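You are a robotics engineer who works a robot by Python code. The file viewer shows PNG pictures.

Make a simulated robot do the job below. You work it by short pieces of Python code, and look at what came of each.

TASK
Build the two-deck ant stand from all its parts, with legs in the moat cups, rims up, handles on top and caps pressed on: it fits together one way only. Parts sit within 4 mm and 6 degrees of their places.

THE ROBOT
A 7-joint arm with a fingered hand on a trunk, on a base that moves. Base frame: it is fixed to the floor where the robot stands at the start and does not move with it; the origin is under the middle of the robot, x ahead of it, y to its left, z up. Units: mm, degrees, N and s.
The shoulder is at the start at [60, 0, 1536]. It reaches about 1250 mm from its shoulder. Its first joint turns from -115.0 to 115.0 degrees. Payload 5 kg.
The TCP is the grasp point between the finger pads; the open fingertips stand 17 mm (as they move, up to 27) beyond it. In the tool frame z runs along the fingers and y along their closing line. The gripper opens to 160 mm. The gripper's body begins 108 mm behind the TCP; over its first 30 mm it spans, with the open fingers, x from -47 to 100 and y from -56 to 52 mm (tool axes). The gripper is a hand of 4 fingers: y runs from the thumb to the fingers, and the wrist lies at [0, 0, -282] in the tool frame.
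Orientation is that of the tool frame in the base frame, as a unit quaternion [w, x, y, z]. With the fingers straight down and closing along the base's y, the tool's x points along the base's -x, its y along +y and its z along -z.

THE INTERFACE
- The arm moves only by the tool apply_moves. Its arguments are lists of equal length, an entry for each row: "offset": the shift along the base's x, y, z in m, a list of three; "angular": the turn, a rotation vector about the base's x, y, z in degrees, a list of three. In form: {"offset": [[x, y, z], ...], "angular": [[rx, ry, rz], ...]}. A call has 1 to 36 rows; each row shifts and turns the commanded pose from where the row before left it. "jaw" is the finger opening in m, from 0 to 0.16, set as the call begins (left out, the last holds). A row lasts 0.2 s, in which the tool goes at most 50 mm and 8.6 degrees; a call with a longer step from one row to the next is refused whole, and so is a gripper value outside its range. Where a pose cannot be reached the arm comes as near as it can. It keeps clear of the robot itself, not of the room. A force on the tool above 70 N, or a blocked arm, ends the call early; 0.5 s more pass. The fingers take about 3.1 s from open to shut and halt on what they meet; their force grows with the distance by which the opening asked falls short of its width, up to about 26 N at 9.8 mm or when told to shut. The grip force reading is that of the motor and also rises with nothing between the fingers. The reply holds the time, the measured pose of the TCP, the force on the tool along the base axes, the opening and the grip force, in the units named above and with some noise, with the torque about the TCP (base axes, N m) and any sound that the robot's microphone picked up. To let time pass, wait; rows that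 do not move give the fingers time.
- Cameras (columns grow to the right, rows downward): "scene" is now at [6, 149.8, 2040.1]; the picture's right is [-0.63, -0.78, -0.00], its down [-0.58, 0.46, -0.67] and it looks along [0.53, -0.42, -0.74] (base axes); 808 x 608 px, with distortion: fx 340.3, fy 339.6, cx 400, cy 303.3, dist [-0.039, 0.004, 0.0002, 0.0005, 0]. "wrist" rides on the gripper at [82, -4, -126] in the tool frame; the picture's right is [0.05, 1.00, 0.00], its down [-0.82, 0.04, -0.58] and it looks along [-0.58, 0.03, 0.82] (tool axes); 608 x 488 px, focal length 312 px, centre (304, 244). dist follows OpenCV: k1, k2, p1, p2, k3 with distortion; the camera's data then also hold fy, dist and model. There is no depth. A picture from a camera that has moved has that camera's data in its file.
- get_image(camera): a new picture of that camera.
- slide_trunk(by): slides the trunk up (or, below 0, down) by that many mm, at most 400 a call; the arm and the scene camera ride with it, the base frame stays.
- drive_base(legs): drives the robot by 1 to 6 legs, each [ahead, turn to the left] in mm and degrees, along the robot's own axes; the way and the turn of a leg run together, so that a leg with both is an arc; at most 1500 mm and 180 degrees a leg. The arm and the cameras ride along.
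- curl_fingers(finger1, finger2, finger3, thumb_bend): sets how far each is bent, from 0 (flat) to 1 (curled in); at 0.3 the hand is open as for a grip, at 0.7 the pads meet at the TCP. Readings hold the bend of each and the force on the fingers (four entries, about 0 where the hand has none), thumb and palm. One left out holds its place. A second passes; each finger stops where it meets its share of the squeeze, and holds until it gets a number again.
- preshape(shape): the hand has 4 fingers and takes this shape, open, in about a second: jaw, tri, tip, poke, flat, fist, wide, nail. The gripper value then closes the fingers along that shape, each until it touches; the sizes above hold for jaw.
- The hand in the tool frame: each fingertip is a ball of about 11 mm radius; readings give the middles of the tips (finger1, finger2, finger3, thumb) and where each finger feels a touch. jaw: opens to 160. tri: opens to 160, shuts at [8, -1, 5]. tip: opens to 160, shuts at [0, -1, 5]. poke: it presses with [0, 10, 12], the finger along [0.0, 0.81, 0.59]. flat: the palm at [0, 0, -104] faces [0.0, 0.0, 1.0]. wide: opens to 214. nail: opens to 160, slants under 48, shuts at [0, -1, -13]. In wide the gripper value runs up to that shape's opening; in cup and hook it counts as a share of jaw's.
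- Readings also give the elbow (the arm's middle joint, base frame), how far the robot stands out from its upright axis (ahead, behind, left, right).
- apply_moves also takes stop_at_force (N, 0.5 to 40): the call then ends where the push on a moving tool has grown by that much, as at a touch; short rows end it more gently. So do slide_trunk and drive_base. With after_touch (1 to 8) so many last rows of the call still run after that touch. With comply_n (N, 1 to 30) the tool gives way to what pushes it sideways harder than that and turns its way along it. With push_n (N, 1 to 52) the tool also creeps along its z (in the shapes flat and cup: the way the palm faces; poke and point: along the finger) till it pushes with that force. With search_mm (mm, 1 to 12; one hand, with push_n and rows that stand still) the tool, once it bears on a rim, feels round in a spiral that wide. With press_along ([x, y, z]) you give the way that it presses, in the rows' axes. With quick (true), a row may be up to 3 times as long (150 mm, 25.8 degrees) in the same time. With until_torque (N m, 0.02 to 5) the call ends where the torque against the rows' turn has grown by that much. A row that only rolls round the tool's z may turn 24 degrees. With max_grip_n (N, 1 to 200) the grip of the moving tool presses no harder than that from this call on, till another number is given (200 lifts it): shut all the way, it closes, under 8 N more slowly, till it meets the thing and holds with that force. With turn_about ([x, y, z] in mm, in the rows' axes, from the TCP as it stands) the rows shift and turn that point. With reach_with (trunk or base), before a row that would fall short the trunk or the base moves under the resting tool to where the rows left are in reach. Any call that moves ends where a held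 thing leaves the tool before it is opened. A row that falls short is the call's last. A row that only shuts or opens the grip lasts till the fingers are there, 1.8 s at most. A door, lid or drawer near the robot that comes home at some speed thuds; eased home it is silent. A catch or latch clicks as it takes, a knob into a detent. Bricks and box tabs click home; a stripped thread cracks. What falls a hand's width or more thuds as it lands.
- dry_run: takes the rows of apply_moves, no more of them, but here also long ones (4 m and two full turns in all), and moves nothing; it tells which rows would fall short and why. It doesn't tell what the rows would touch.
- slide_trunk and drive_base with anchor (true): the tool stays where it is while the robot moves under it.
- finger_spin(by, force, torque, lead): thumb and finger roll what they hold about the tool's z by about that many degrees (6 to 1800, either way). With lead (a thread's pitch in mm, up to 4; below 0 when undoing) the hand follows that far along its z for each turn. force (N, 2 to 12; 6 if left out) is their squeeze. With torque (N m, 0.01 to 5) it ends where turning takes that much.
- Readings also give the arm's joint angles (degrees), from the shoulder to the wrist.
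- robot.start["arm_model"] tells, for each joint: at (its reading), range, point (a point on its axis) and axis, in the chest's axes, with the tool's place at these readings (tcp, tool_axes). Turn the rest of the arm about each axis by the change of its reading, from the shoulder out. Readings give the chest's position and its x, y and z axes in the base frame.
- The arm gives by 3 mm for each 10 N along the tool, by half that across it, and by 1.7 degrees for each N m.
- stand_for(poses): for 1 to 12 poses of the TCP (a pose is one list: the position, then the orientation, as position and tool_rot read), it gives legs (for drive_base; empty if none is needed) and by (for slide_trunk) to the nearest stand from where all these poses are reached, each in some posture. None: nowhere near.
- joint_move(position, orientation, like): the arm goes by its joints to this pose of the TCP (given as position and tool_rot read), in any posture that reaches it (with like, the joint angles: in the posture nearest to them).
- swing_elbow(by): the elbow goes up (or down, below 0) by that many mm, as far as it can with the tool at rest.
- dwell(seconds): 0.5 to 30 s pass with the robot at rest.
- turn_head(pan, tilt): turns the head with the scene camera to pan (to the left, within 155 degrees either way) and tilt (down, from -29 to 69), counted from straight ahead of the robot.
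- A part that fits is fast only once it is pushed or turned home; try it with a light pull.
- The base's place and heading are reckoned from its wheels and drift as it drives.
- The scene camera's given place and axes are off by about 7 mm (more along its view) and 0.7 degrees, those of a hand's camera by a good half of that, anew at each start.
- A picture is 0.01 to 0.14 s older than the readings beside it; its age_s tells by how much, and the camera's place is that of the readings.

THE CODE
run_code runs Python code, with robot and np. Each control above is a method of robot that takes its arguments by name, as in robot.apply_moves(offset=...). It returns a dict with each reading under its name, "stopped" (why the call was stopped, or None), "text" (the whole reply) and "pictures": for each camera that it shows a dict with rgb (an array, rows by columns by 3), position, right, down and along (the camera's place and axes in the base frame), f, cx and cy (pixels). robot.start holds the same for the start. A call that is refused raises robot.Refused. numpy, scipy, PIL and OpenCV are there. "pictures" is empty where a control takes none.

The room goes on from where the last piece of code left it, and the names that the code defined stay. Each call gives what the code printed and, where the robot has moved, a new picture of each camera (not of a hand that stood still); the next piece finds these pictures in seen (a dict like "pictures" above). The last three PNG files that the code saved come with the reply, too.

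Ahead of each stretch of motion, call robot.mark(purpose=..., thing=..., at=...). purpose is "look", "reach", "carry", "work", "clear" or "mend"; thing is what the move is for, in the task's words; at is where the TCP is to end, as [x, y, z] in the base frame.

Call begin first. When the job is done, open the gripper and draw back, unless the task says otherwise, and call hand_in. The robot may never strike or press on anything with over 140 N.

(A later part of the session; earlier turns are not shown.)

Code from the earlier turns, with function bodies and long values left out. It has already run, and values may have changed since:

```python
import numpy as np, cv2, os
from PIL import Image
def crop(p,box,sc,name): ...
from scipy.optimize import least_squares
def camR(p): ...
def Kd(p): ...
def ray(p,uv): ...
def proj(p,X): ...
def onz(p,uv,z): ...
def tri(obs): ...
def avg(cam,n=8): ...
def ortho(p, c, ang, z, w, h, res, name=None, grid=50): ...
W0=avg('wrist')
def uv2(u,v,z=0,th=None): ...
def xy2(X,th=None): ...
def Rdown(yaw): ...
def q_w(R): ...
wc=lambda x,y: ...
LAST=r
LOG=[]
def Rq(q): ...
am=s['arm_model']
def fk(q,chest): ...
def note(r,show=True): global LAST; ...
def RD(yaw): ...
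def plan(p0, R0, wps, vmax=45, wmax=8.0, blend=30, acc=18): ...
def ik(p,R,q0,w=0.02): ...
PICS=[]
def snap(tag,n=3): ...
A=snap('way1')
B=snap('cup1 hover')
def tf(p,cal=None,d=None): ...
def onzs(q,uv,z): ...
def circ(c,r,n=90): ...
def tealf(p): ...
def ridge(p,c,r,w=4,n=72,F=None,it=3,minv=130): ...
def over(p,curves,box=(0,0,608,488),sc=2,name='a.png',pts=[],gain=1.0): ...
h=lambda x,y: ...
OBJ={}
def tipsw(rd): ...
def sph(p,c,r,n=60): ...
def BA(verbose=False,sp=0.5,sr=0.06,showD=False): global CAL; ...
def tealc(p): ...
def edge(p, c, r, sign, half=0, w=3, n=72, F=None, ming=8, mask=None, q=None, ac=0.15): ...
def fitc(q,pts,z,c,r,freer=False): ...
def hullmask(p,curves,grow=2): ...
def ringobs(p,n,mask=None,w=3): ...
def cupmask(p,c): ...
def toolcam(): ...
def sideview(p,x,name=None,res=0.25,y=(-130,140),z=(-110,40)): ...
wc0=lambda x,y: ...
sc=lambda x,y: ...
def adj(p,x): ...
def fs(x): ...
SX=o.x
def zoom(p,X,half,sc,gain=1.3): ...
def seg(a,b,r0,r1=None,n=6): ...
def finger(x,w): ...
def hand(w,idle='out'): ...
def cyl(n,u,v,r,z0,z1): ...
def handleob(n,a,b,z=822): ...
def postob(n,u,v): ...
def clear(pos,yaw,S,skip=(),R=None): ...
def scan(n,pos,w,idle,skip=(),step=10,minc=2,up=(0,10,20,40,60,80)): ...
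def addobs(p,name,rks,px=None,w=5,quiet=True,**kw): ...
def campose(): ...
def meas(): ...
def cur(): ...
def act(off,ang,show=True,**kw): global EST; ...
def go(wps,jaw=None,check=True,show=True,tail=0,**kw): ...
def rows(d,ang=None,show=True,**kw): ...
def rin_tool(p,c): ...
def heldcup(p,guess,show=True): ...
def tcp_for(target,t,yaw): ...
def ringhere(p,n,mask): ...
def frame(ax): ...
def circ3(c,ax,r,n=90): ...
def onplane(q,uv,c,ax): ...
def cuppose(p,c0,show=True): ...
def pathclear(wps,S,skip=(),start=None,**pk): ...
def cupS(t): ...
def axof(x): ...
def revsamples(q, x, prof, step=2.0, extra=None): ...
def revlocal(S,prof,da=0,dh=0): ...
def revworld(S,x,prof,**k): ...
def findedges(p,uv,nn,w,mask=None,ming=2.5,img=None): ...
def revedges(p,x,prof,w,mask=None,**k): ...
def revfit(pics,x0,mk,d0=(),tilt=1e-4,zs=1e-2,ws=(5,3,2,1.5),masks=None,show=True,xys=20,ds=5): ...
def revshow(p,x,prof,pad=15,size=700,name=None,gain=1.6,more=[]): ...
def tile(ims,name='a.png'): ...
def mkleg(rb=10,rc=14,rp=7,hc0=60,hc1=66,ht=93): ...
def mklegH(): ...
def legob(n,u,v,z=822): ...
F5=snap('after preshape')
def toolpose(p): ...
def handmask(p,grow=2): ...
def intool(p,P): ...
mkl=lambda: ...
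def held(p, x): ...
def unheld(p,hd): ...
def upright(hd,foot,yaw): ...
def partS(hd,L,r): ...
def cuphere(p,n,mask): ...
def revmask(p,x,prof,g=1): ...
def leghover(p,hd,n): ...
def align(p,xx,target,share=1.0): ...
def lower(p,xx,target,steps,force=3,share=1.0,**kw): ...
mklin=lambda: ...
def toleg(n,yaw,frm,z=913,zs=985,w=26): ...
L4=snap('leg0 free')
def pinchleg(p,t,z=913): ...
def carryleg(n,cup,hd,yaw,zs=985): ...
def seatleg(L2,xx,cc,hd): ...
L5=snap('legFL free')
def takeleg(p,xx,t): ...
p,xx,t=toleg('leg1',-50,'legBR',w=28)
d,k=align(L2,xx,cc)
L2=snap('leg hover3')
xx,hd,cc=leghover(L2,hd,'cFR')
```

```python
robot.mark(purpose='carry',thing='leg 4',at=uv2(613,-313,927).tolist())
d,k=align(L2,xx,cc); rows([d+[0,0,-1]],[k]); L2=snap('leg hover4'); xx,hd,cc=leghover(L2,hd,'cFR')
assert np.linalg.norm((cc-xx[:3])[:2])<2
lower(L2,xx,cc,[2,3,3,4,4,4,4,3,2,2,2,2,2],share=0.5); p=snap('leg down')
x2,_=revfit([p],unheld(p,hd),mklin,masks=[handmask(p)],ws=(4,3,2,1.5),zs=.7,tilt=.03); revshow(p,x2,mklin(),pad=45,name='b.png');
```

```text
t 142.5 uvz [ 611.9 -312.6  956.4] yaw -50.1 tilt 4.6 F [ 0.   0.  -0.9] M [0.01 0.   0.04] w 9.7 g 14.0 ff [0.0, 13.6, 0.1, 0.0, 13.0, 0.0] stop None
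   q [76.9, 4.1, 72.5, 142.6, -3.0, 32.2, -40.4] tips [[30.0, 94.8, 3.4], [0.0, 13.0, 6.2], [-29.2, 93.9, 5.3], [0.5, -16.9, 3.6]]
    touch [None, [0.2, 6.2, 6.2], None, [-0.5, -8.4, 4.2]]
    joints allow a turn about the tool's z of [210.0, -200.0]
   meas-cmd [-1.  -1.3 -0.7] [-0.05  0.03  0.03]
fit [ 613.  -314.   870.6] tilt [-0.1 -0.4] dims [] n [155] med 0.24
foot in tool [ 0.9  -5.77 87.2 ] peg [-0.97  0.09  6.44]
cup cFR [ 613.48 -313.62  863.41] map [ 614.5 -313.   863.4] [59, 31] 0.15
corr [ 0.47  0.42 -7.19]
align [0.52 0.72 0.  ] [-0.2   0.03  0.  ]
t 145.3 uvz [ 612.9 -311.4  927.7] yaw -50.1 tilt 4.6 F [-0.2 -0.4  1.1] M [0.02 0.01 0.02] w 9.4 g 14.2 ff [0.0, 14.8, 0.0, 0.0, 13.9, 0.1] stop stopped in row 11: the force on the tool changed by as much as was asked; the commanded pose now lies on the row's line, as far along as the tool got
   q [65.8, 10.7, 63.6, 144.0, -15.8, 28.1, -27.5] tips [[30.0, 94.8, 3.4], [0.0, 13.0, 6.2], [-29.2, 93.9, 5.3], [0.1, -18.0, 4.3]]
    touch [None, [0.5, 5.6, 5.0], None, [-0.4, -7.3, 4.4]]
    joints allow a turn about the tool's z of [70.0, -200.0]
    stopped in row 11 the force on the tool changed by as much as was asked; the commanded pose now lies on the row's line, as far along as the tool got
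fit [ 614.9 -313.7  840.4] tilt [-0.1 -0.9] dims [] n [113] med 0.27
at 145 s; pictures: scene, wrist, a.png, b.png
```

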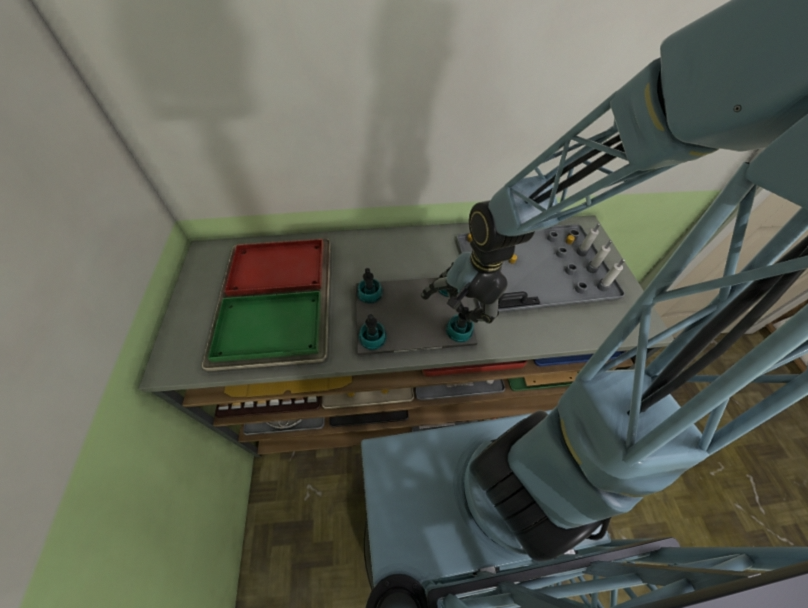

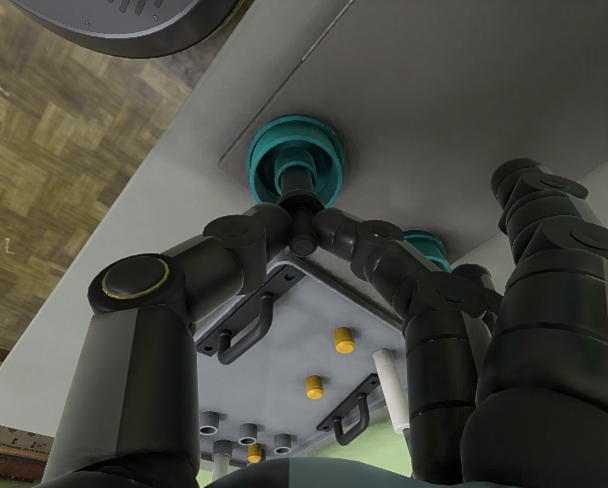

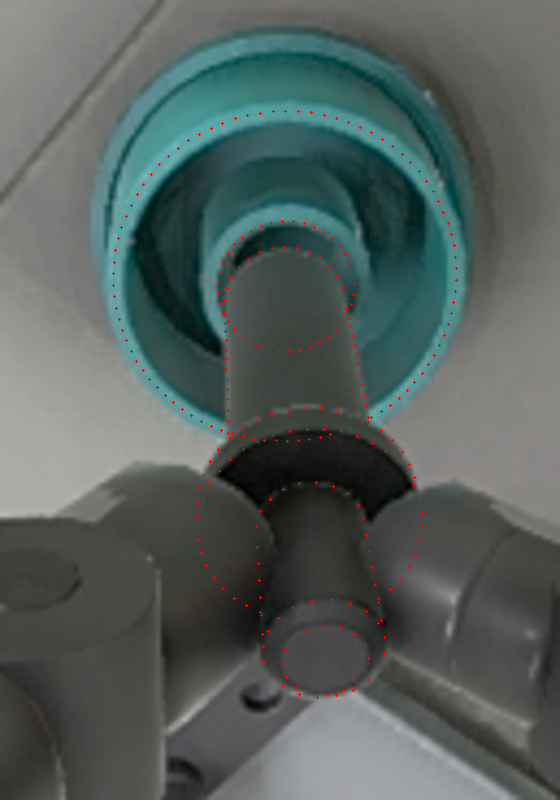

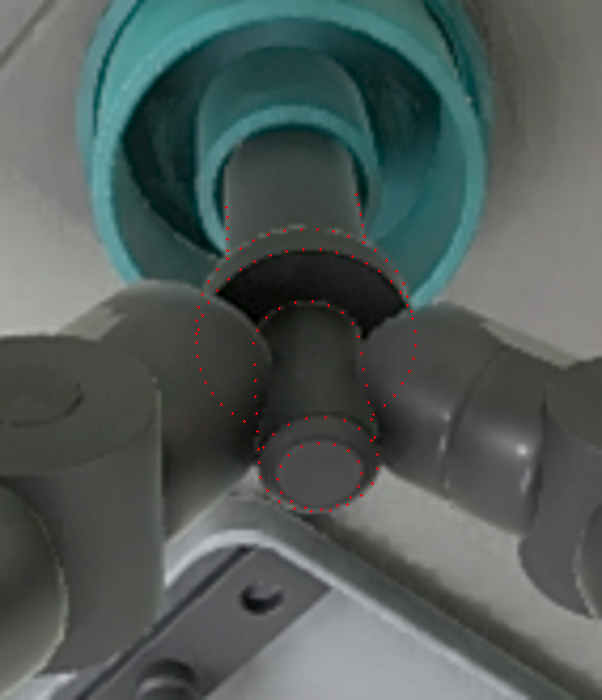

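```python
legob('legFR',614.5,-313.3,837)
S3=avg('scene',12); S3c=adj(S3,SX)
crop(S3,(195,228,345,378),6.5,'a.png')
print([p['tag'] for p in PICS])
Pa=[p for p in PICS if p['tag']=='leg0 hover'][0]; Pb=[p for p in PICS if p['tag']=='cFL leg hover'][0]
tile([over(Pa,[],box=(380,0,608,200),sc=3.4,name=None,gain=1.5),over(L4,[],box=(380,0,608,200),sc=3.4,name=None,gain=1.5)],'b.png')
tile([over(Pb,[],box=(380,0,608,200),sc=3.4,name=None,gain=1.5),over(L5,[],box=(380,0,608,200),sc=3.4,name=None,gain=1.5)],'c.png')
```

```text
['w2', 'way1', 'cup1 hover', 'cup1 at', 'cup1 held', 'FL hover', 'cup1 down', 'cup1 left', 'cupL hover', 'cupL at', 'cupL held', 'BL hover', 'cup2 down', 'cup2 down', 'cupB at', 'cupB held', 'cupB held', 'BR hover', 'cup3 down', 'cup3 free', 'cupR at', 'cupR held', 'FR hover', 'cup4 down', 'cup4 down', 'cup4 left', 'after preshape', 'leg0 at', 'leg0 held', 'leg0 hover', 'leg0 down', 'leg0 free', 'leg3 at', 'leg held', 'cFL leg hover', 'leg down', 'legFL free', 'leg2 at', 'leg held', 'cBR leg hover', 'leg down', 'legBR free', 'leg1 at', 'leg held', 'cFR leg hover', 'leg hover2', 'leg down', 'leg hover3', 'leg hover4', 'leg down']
at 145 s; pictures: a.png, b.png, c.png
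```

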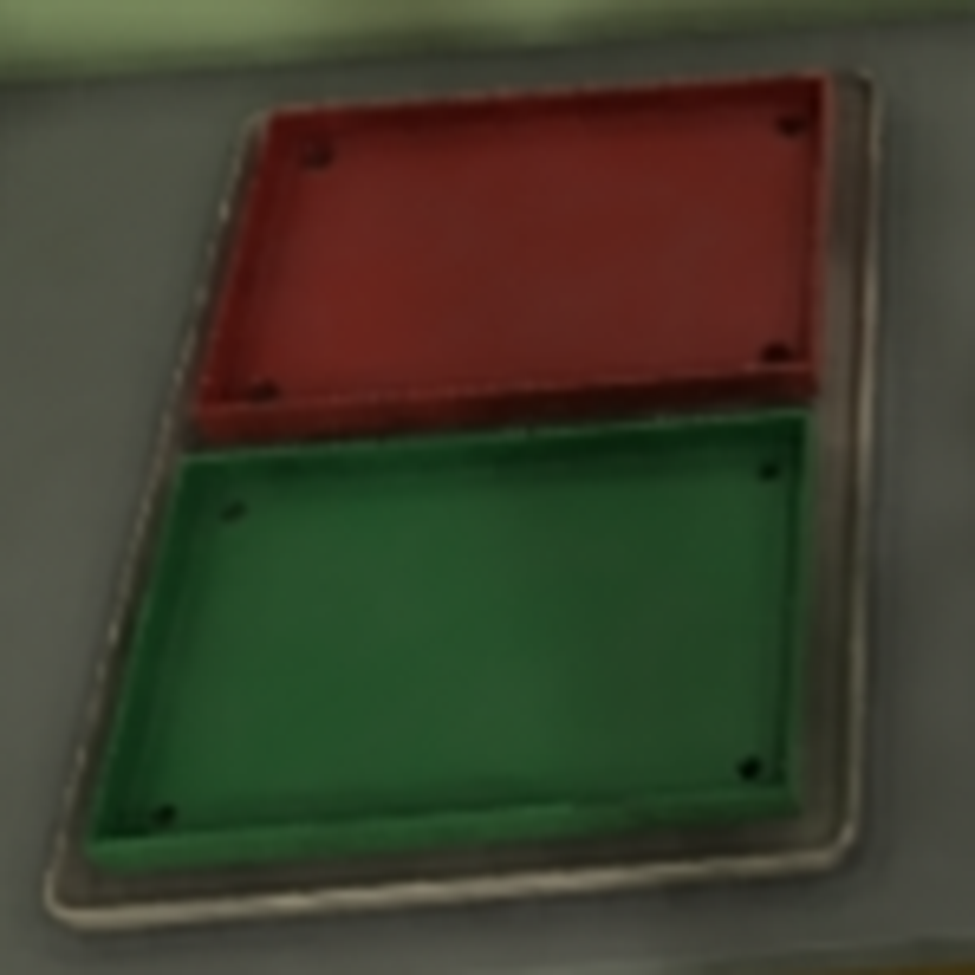

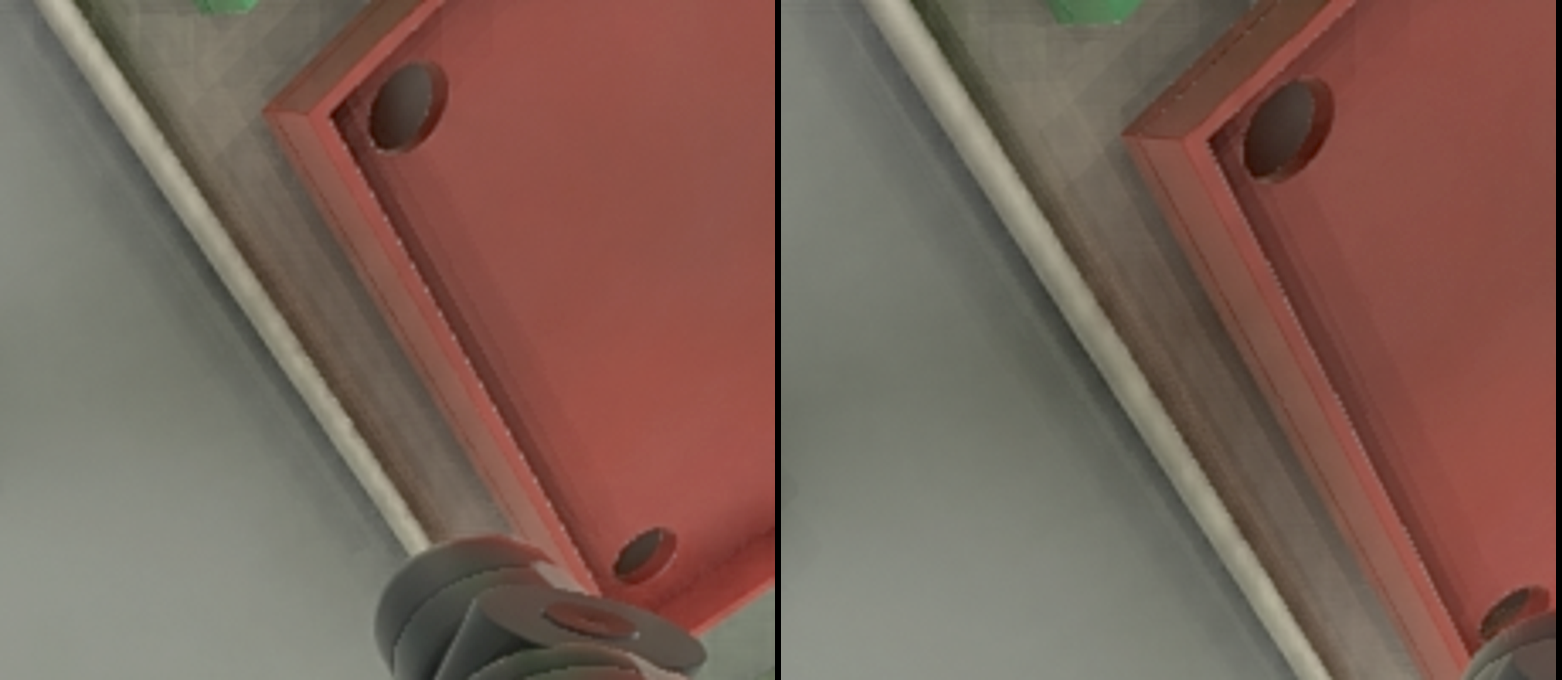

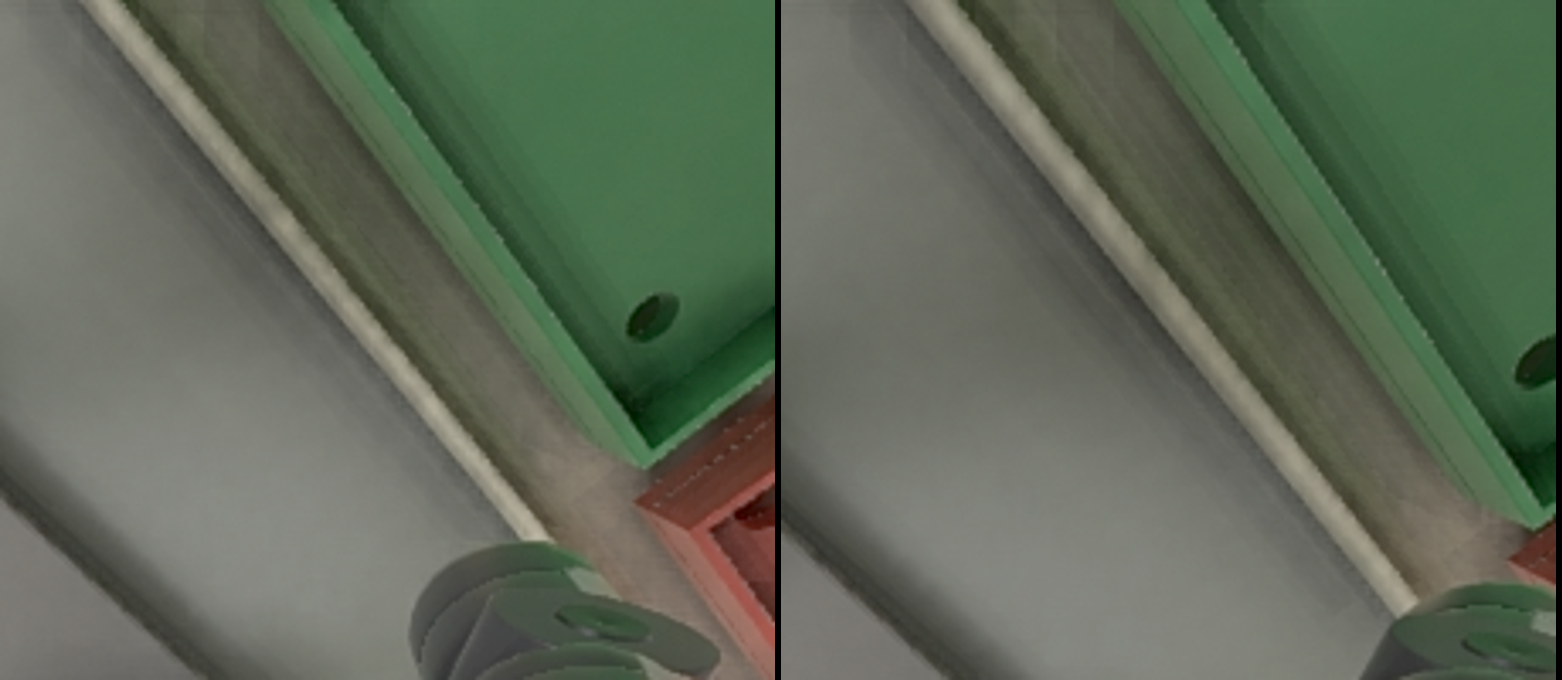

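```python
k=lambda x,y:(380+x/3.4-.5,y/3.4-.5); k2=lambda x,y:k(x-781,y)
for n,obs in [('red FR bottom',[(Pa,k(262,111)),(L4,k2(1122,134)),(Pb,k(634,503)),(L5,k2(1507,561))]),('red FR top',[(Pa,k(310,115)),(L4,k2(1186,140)),(Pb,k(690,531))]),('red FR top inner',[(Pa,k(328,118)),(L4,k2(1208,143)),(Pb,k(712,523))])]:
    print(n,*tri([(tf(p),uv) for p,uv in obs]))
for z in(827,829):
    print(z,'red hole FR',onzs(tf(Pa),k(409,107),z),onzs(tf(L4),k2(1288,129),z),'BR',onzs(tf(Pa),k(645,555),z),'green BR',onzs(tf(Pb),k(652,317),z))
    print('  diam',np.linalg.norm(onzs(tf(Pa),k(428,62),z)-onzs(tf(Pa),k(390,153),z)),np.linalg.norm(onzs(tf(Pa),k(373,115),z)-onzs(tf(Pa),k(446,98),z)),np.linalg.norm(onzs(tf(Pb),k(668,293),z)-onzs(tf(Pb),k(636,341),z)))
for z in(840,843,846): print(z,'green BR top',onzs(tf(Pb),k(647,470),z),'inner',onzs(tf(Pb),k(651,445),z),'red FR top',onzs(tf(Pb),k(690,531),z))
print('green BR bottom',onzs(tf(Pb),k(590,442),822),'tray rim',onzs(tf(Pb),k(400,380),835),onzs(tf(Pa),k(300,370),835))
q3=tf(S3c); kk=lambda x,y:(195+x/6.5-.5,228+y/6.5-.5)
for n,a,z in[('rFL',(195,411),843),('rFR',(818,372),843),('rBL',(268,110),843),('rBR',(830,73),843),('gFL',(88,845),843),('gFR',(800,793),843),('gBL',(183,457),843),('gBR',(812,411),843),('trayF',(450,882),835),('hole rFR',(776,352),828),('hole gBR',(769,470),828),('hole gFR',(750,768),828),('hole gFL',(164,815),828),('hole rBL',(317,155),828),('hole rBR',(792,124),828)]: print(n,onzs(q3,kk(*a),z)[0].round(1))
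```

```text
red FR bottom [793.66  38.56 831.33] [1.4, 1.7, 0.5, 1.8]
red FR top [793.15  38.76 851.93] [0.9, 1.3, 0.9]
red FR top inner [797.98  42.72 848.58] [1.1, 1.4, 0.3]
827 red hole FR [[817.12  62.75 827.  ]] [[820.38  63.39 827.  ]] BR [[961.49  59.58 827.  ]] green BR [[758.7  62.1 827. ]]
  diam 15.901832708115204 15.063025965571374 10.051838005289094
829 red hole FR [[816.18  61.96 829.  ]] [[819.24  62.47 829.  ]] BR [[959.43  58.81 829.  ]] green BR [[757.24  61.45 829.  ]]
  diam 15.778573535164643 14.946268598245933 9.974390041824595
840 green BR top [[781.    41.68 840.  ]] inner [[776.01  44.95 840.  ]] red FR top [[803.68  41.   840.  ]]
843 green BR top [[778.42  40.89 843.  ]] inner [[773.49  44.12 843.  ]] red FR top [[800.82  40.22 843.  ]]
846 green BR top [[775.84  40.11 846.  ]] inner [[770.97  43.29 846.  ]] red FR top [[797.97  39.44 846.  ]]
green BR bottom [[778.71  41.18 822.  ]] tray rim [[721.49  18.81 835.  ]] [[841.88  18.03 835.  ]]
rFL [809.2 301.9 843. ]
rFR [798.5  37.9 843. ]
rBL [990.3 300.1 843. ]
rBR [982.   35.3 843. ]
gFL [604.3 305.7 843. ]
gFR [595.7  41.7 843. ]
gBL [784.8 302.5 843. ]
gBR [777.6  40.1 843. ]
trayF [577.9 171.8 835. ]
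hole rFR [824.6  59.4 828. ]
hole gBR [760.   60.7 828. ]
hole gFR [617.2  64.1 828. ]
hole gFL [622.6 287.3 828. ]
hole rBL [972.8 280.  828. ]
hole rBR [965.4  55.7 828. ]
at 145 s; pictures: none, as the robot has not moved
```

```python
a=sideview(A,10,res=0.2,y=(-130,140),z=(-80,30)); b=sideview(F5,10,res=0.2,y=(-130,140),z=(-80,30))
Image.fromarray(np.vstack([a,b])).save('a.png'); print(A['read']['fingertips'],F5['read']['fingertips'])
a=sideview(W0,40,res=0.2,y=(-130,140),z=(-80,30)); b=sideview(B,10,res=0.2,y=(-130,140),z=(-80,30))
Image.fromarray(np.vstack([a,b])).save('b.png'); print(B['read']['fingertips'])
for r_ in LOG[:8]: print(r_['width'],r_['bend'],r_['fingertips'])
print([ (l['mean force']) for l in LOG if 'mean force' in l])
```

```text
[[30.6, 124.9, -15.9], [0.1, 75.7, 7.2], [-29.9, 124.7, -14.6], [0.0, -77.3, 3.6]] [[29.9, 117.2, -7.8], [0.2, 89.6, 5.1], [-30.1, 118.4, -9.5], [0.2, -90.2, 5.1]]
[[29.1, 124.3, -14.7], [-0.2, 65.4, 7.5], [-30.0, 123.8, -14.7], [-0.2, -67.4, 4.7]]
159.7 [0.03, 0.3, 0.03, 0.25] [[29.7, 121.2, -13.0], [1.0, 89.7, 5.5], [-30.1, 121.3, -11.9], [0.1, -93.1, 4.1]]
128.8 [0.02, 0.38, 0.02, 0.38] [[30.6, 124.9, -15.9], [0.1, 75.7, 7.2], [-29.9, 124.7, -14.6], [0.0, -77.3, 3.6]]
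110.5 [0.02, 0.43, 0.02, 0.43] [[29.1, 124.3, -14.7], [-0.2, 65.4, 7.5], [-30.0, 123.8, -14.7], [-0.2, -67.4, 4.7]]
83.4 [0.02, 0.49, 0.02, 0.49] [[29.7, 122.2, -12.4], [-0.1, 51.9, 5.4], [-30.1, 123.2, -13.2], [-0.3, -55.2, 4.4]]
55.2 [0.03, 0.56, 0.03, 0.56] [[29.7, 122.2, -11.7], [0.0, 38.2, 6.5], [-30.1, 122.2, -11.2], [-0.5, -41.2, 4.0]]
54.3 [0.26, 0.57, 0.26, 0.56] [[30.4, 95.1, 4.6], [-0.4, 37.4, 5.8], [-30.1, 96.3, 3.9], [-0.5, -41.2, 4.0]]
54.5 [0.26, 0.57, 0.26, 0.56] [[30.4, 95.1, 4.6], [-0.4, 37.4, 5.8], [-30.1, 96.3, 3.9], [-0.5, -41.2, 4.0]]
75.6 [0.03, 0.51, 0.01, 0.51] [[29.8, 123.5, -13.3], [0.7, 48.2, 6.5], [-30.1, 124.4, -15.4], [-0.2, -50.6, 3.6]]
[[0.11, 0.06, -0.34], [-0.18, -0.3, 0.48], [-0.29, 0.11, 0.28], [0.01, -0.01, -0.1], [-0.03, -0.03, 0.06], [-0.16, 0.24, 0.2], [-0.13, 0.23, 0.55], [0.1, -0.04, 0.26], [-0.11, 0.15, 0.24], [-0.08, 0.05, 0.06], [0.2, 0.17, 1.61], [-0.02, 0.21, 0.52], [0.06, -0.14, -0.13], [0.06, -0.11, 0.57], [0.03, 0.08, 0.07], [0.24, 0.0, 0.68], [0.82, 0.28, 0.13]]
at 145 s; pictures: a.png, b.png
```

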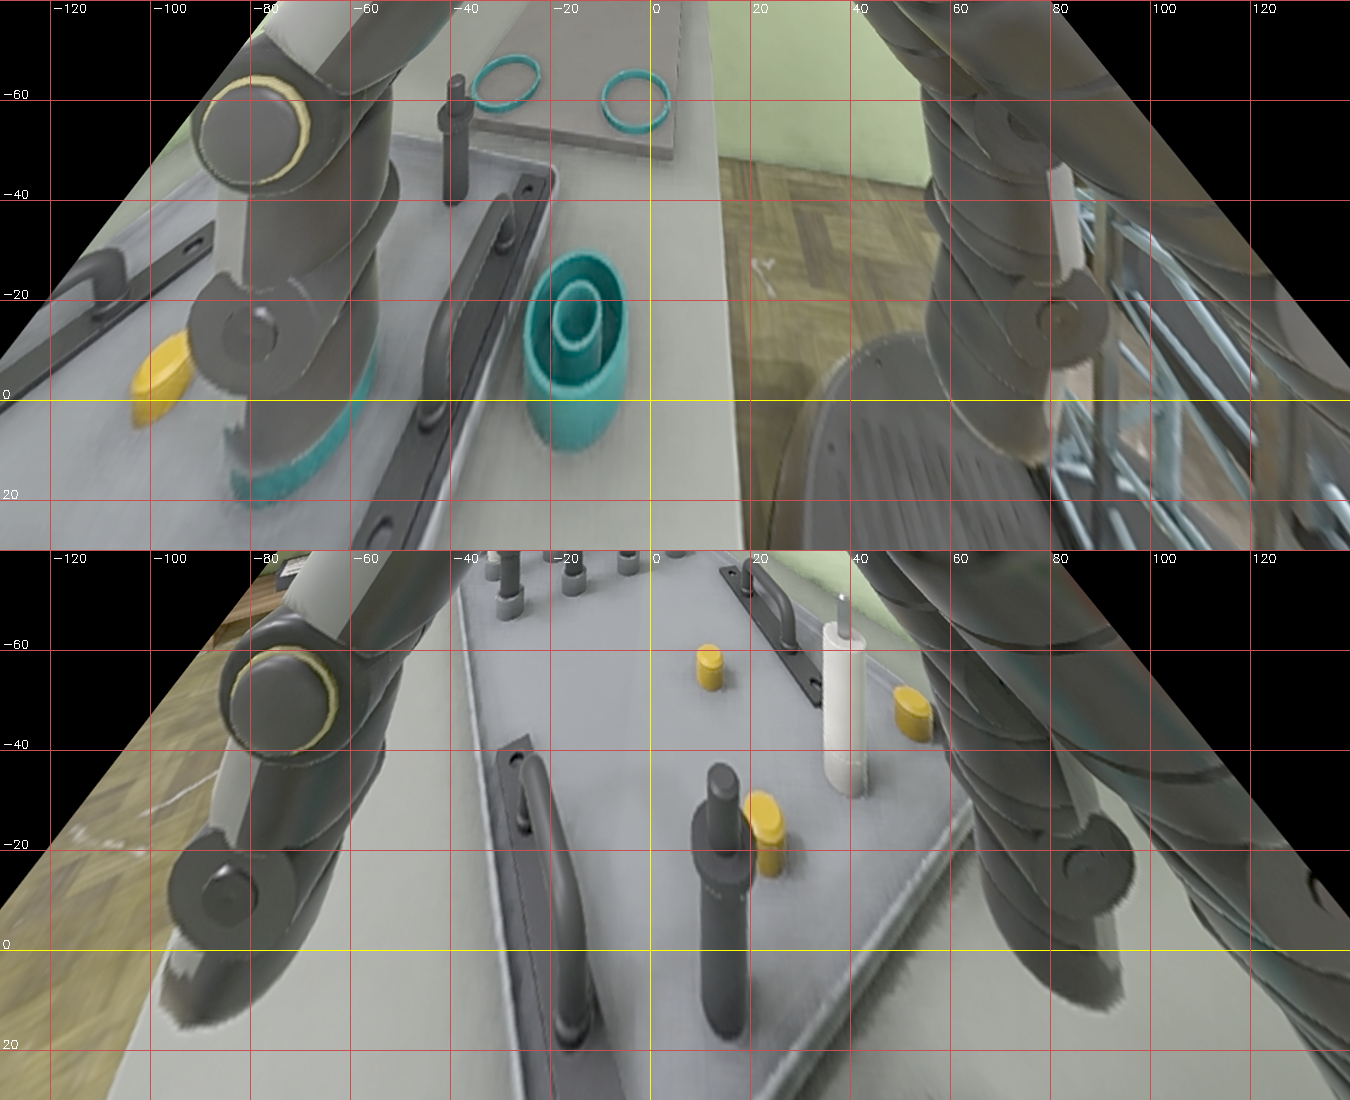

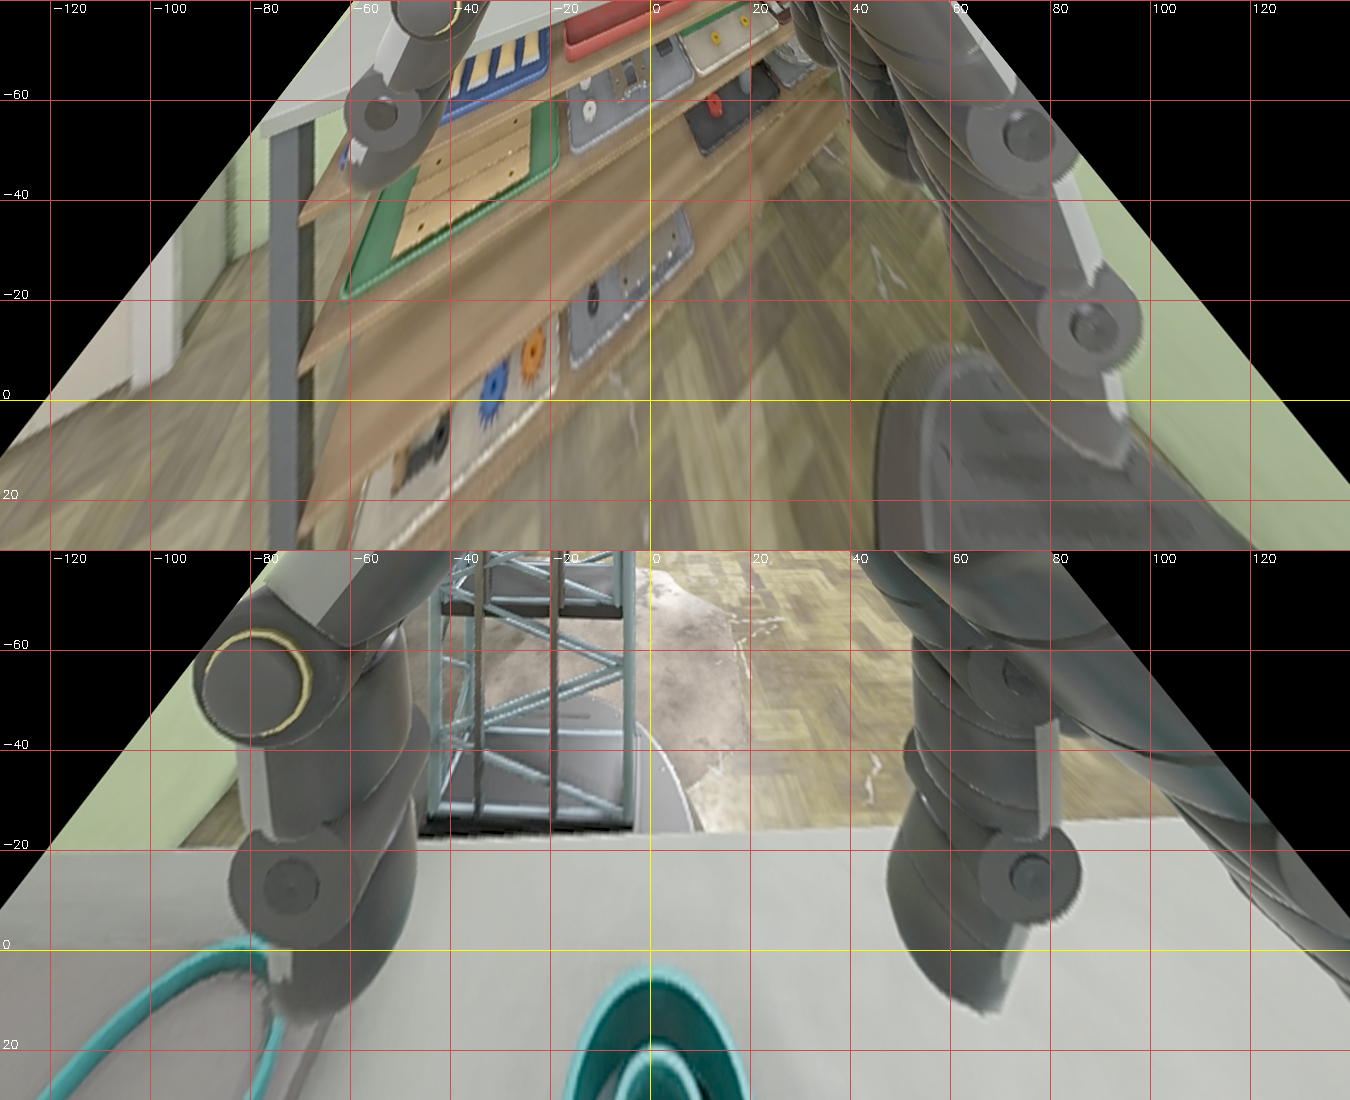

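```python
robot.mark(purpose='clear',thing='leg 4',at=uv2(620,-310,985).tolist())
rows([[0,0,0]],jaw=30,show=False)
wps=[(614,-311.5,985,cur()[1]),(660,-240,1030,-70),(700,-90,1030,-90)]
assert pathclear(wps,hand(30,'both'),skip=('legFR',),blend=25)>5
robot.mark(purpose='reach',thing='the red lower deck',at=uv2(893,170,950).tolist())
go(wps,blend=25,acc=14); K0=snap('pegs')
note(robot.preshape(shape='jaw'),False); K1=snap('pegs2')
go([(850,110,1000,-91),(893,170,940,-91)],jaw=116,blend=40); K2=snap('red hover')
crop(K0,(0,0,608,488),2,'a.png');crop(K2,(0,0,608,488),2,'b.png')
```

```text
rows 9 clearance (47.0, 'legBR', [613.0, -313.0, 932.0])
t 150.1 uvz [ 699.1  -90.1 1027.2] yaw -90.0 tilt 0.4 F [ 0.6 -0.2 -0.1] M [ 0.04  0.05 -0.02] w 31.2 g 0.1 ff [0.0, 0.0, 0.0, 0.1, 0.1, 0.1] stop None
   q [105.7, -18.0, 119.5, 119.7, 19.5, 53.2, 4.9] tips [[30.3, 124.8, -14.9], [0.2, 25.7, 6.2], [-29.9, 122.0, -13.3], [-0.1, -27.8, 3.8]]
    joints allow a turn about the tool's z of [160.0, -180.0]
   meas-cmd [-0.9 -0.8 -2. ] [-0.15  0.37 -0.06]
DRY: would fall short: row 2, 3, 4, 5, 6, 7, 8, 9, 10 (row 2: joint 1, 2 at its end (1 is at the shoulder); short by 27.0 mm and 0.0 degrees; another posture of the arm reaches the last pose; with reach_with the robot looks for a place from which the rows are in reach)
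fingertips at the last pose, as now bent (base frame): [[990.0, -176.0, 935.0], [974.0, -202.0, 934.0], [966.0, -231.0, 933.0], [812.0, -135.0, 935.0]]
Traceback (most recent call last):
  File "code58", line 9, in <module>
    go([(850,110,1000,-91),(893,170,940,-91)],jaw=116,blend=40); K2=snap('red hover')
    ~~^^^^^^^^^^^^^^^^^^^^^^^^^^^^^^^^^^^^^^^^^^^^^^^^^^^^^^^^^
  File "code24", line 28, in go
    if not t.startswith('every'): print('DRY:',t); raise RuntimeError('short')
                                                   ^^^^^^^^^^^^^^^^^^^^^^^^^^^
RuntimeError: short
at 151 s; pictures: scene, wrist
```

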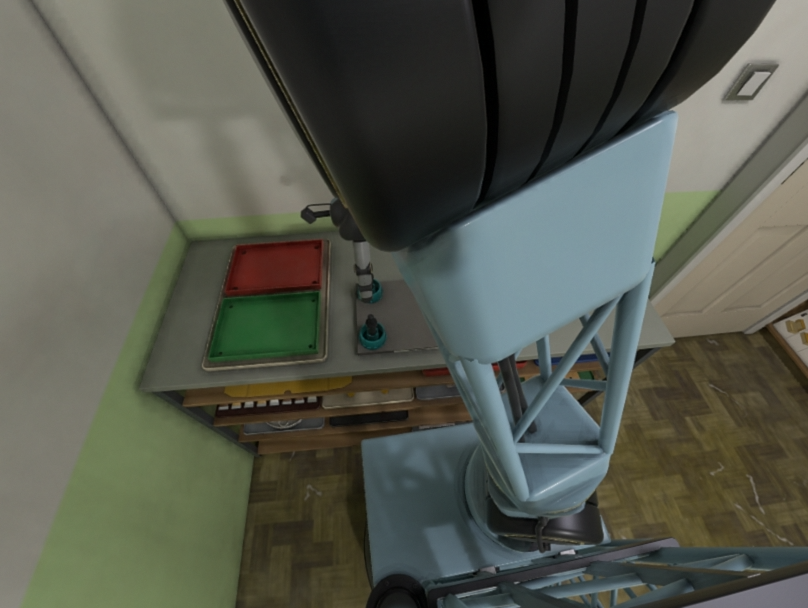

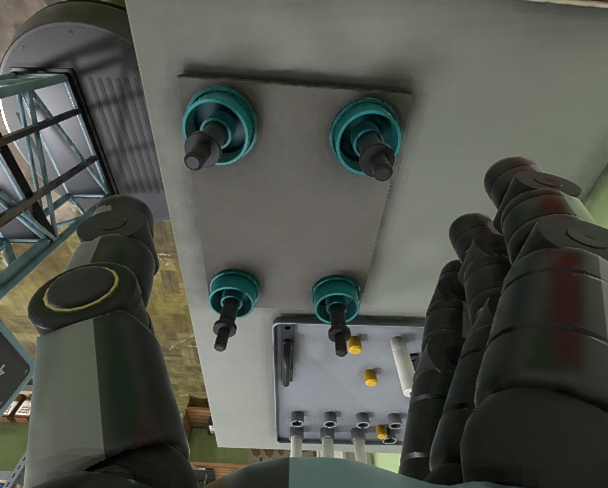

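```python
PEG={}; ims=[]
for n in('FL','BL','FR','BR'):
    cc=cuphere(K1,'c'+n,handmask(K1)|revmask(K1,np.r_[OBJ['c'+n][:2],839.5,0,0],mklin()))
    x_,_=revfit([K1],[*cc[:2],839.5],mklin,masks=[handmask(K1)],ws=(3,2,1.5),zs=.5,tilt=.003); PEG[n]=x_[:3]+94.5*axof(x_); print(n,PEG[n]); ims.append(revshow(K1,x_,mklin(),size=370))
tile(ims)
def ik2(p,R,q0,chest,w=0.02):
    lo=np.array(am['range'])[:,0];hi=np.array(am['range'])[:,1]
    def f(q):
        X,Rr,_=fk(q,chest); return np.r_[X-p,np.degrees((Rr*R.inv()).as_rotvec())*5,w*(q-q0),0.08*(q[2]-15)]
    o=least_squares(f,np.clip(q0,lo+1,hi-1),bounds=(lo,hi)); return o.x,np.linalg.norm(o.fun[:6])
ch={'chest axes':LAST['chest axes'],'chest position':np.array(LAST['chest position'])-50*np.array(LAST['chest axes'][0])+[0,0,250]}; print(ch)
for u,v,z,y in [(893,170,845,-91),(893,170,1000,-91),(690,170,845,-91),(690,-205,1100,-91),(614,-313,1040,-50),(614,-313,1130,-50),(586,-313,1040,-50),(900,-733,835,-50),(853,-757,1020,-50)]:
    q1,e=ik2(uv2(u,v,z),RD(y),np.array([10,50,15,100,-20,30,40.]),ch);print((u,v,z,y),q1.round(),round(e,1))
qa=np.array(LAST['joint angles']); qb,_=ik2(uv2(893,170,1000),RD(-91),np.array([-20,50,15,80,-20,40,60.]),ch)
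for t_ in np.linspace(0,1,9):
    X,R_,J=fk(qa+(qb-qa)*t_,ch); print(xy2(X).round(),'tilt',round(np.degrees(np.arccos(-R_.as_matrix()[2,2]))),'elbow',xy2(J[3]).round())
```

```text
cup cFL [618.66 -93.91 862.79] map [619.2 -92.8 863.4] [49, 3] 0.22
fit [618.7 -94.2 839.5] tilt [0. 0.] dims [] n [179] med 0.32
FL [618.76 -94.18 934.01]
cup cBL [759.19 -96.45 862.89] map [759.6 -95.6 863.4] [54, 8] 0.14
fit [759.3 -96.  839.5] tilt [-0.  0.] dims [] n [175] med 0.3
BL [759.31 -96.01 934.04]
cup cFR [ 612.79 -315.61  861.34] map [ 614.5 -313.   863.4] [54, 0] 0.32
fit [ 613.9 -313.4  839.5] tilt [0. 0.] dims [] n [194] med 0.13
FR [ 613.95 -313.42  933.96]
cup cBR [ 753.63 -318.8   861.48] map [ 754.6 -316.3  863.4] [56, 0] 0.32
fit [ 753.4 -316.   839.4] tilt [ 0. -0.] dims [] n [194] med 0.18
BR [ 753.47 -316.01  933.91]
{'chest axes': [[0.9415, -0.337, -0.0001], [0.337, 0.9415, -0.0002], [0.0001, 0.0002, 1.0]], 'chest position': array([   5.02, -323.25, 1338.31])}
(893, 170, 845, -91) [-24.  76.  15.  60. -21.  46.  45.] 0.0
(893, 170, 1000, -91) [-23.  63.  16.  66. -18.  53.  44.] 0.0
(690, 170, 845, -91) [-31.  64.  14.  94. -28.  26.  66.] 0.0
(690, -205, 1100, -91) [  6.  27.  16. 126. -15.  29.  25.] 0.0
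(614, -313, 1040, -50) [ 20.  30.  18. 137. -32.  17. -12.] 0.0
(614, -313, 1130, -50) [ 20.  17.  18. 137. -11.  27. -31.] 0.0
(586, -313, 1040, -50) [ 20.  28.  18. 141. -35.  15.  -8.] 0.0
(900, -733, 835, -50) [ 42.  76.  17.  62. -24.  45. -58.] 0.0
(853, -757, 1020, -50) [ 47.  58.  18.  75. -20.  50. -62.] 0.0
[ 650.  -90. 1279.] tilt 0 elbow [ 261. -136. 1806.]
[ 689.  -52. 1400.] tilt 13 elbow [ 221. -214. 1831.]
[ 724.  -41. 1492.] tilt 24 elbow [ 229. -299. 1837.]
[ 773.  -44. 1531.] tilt 30 elbow [ 283. -366. 1824.]
[ 835.  -36. 1506.] tilt 33 elbow [ 368. -397. 1793.]
[ 893.   -3. 1420.] tilt 30 elbow [ 464. -379. 1745.]
[ 926.   52. 1290.] tilt 24 elbow [ 547. -313. 1683.]
[ 923.  115. 1141.] tilt 13 elbow [ 596. -210. 1609.]
[ 893.  170. 1000.] tilt 0 elbow [ 598.  -89. 1527.]
at 151 s; pictures: a.png
```

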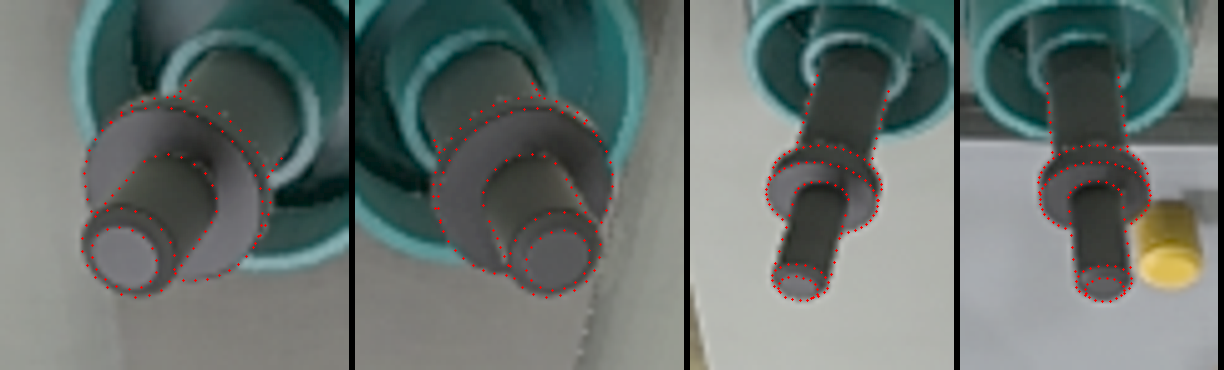

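```python
robot.mark(purpose='mend',thing='the red lower deck',at=uv2(893,170,990).tolist())
r=robot.drive_base(legs=[[-45,0]]); print(r['robot x, y, heading'],r['stopped'])
r=robot.slide_trunk(by=200); note(r); EST=None; K1b=snap('high')
qb,_=ik2(uv2(893,170,990),RD(-91),np.array([-20,50,15,80,-20,40,60.]),LAST); print(qb)
r=robot.joint_move(position=uv2(893,170,990).tolist(),orientation=q_w(RD(-91)),like=qb.tolist()); note(r); EST=None
K2=snap('red hover'); crop(K2,(0,0,608,488),2,'b.png')
```

```text
[9.2, -323.7, -19.5] None
t 155.2 uvz [ 654.   -90.3 1228. ] yaw -89.9 tilt 0.3 F [0.1 0.3 0.5] M [ 0.02 -0.    0.04] w 159.6 g 0.0 ff [0.0, 0.0, 0.0, 0.1, 0.1, 0.0] stop None
   q [105.6, -17.9, 119.5, 119.6, 19.5, 53.3, 4.9] tips [[30.3, 90.6, 5.7], [0.3, 90.0, 6.6], [-29.7, 90.5, 5.3], [-0.3, -92.8, 4.5]]
[-23.42  59.74  15.67  67.37 -16.53  54.98  44.  ]
t 165.8 uvz [893.  170.8 990.6] yaw -91.1 tilt 0.3 F [-0.8 -0.6  0.9] M [-0.01 -0.01  0.  ] w 159.6 g 0.1 ff [0.0, 0.0, 0.0, 0.1, 0.0, 0.0] stop None
   q [-23.6, 59.8, 15.2, 67.4, -15.8, 54.8, 43.7] tips [[30.3, 90.6, 5.7], [0.3, 90.0, 6.6], [-29.7, 90.5, 5.3], [-0.3, -92.8, 4.5]]
at 166 s; pictures: scene, wrist, b.png
```

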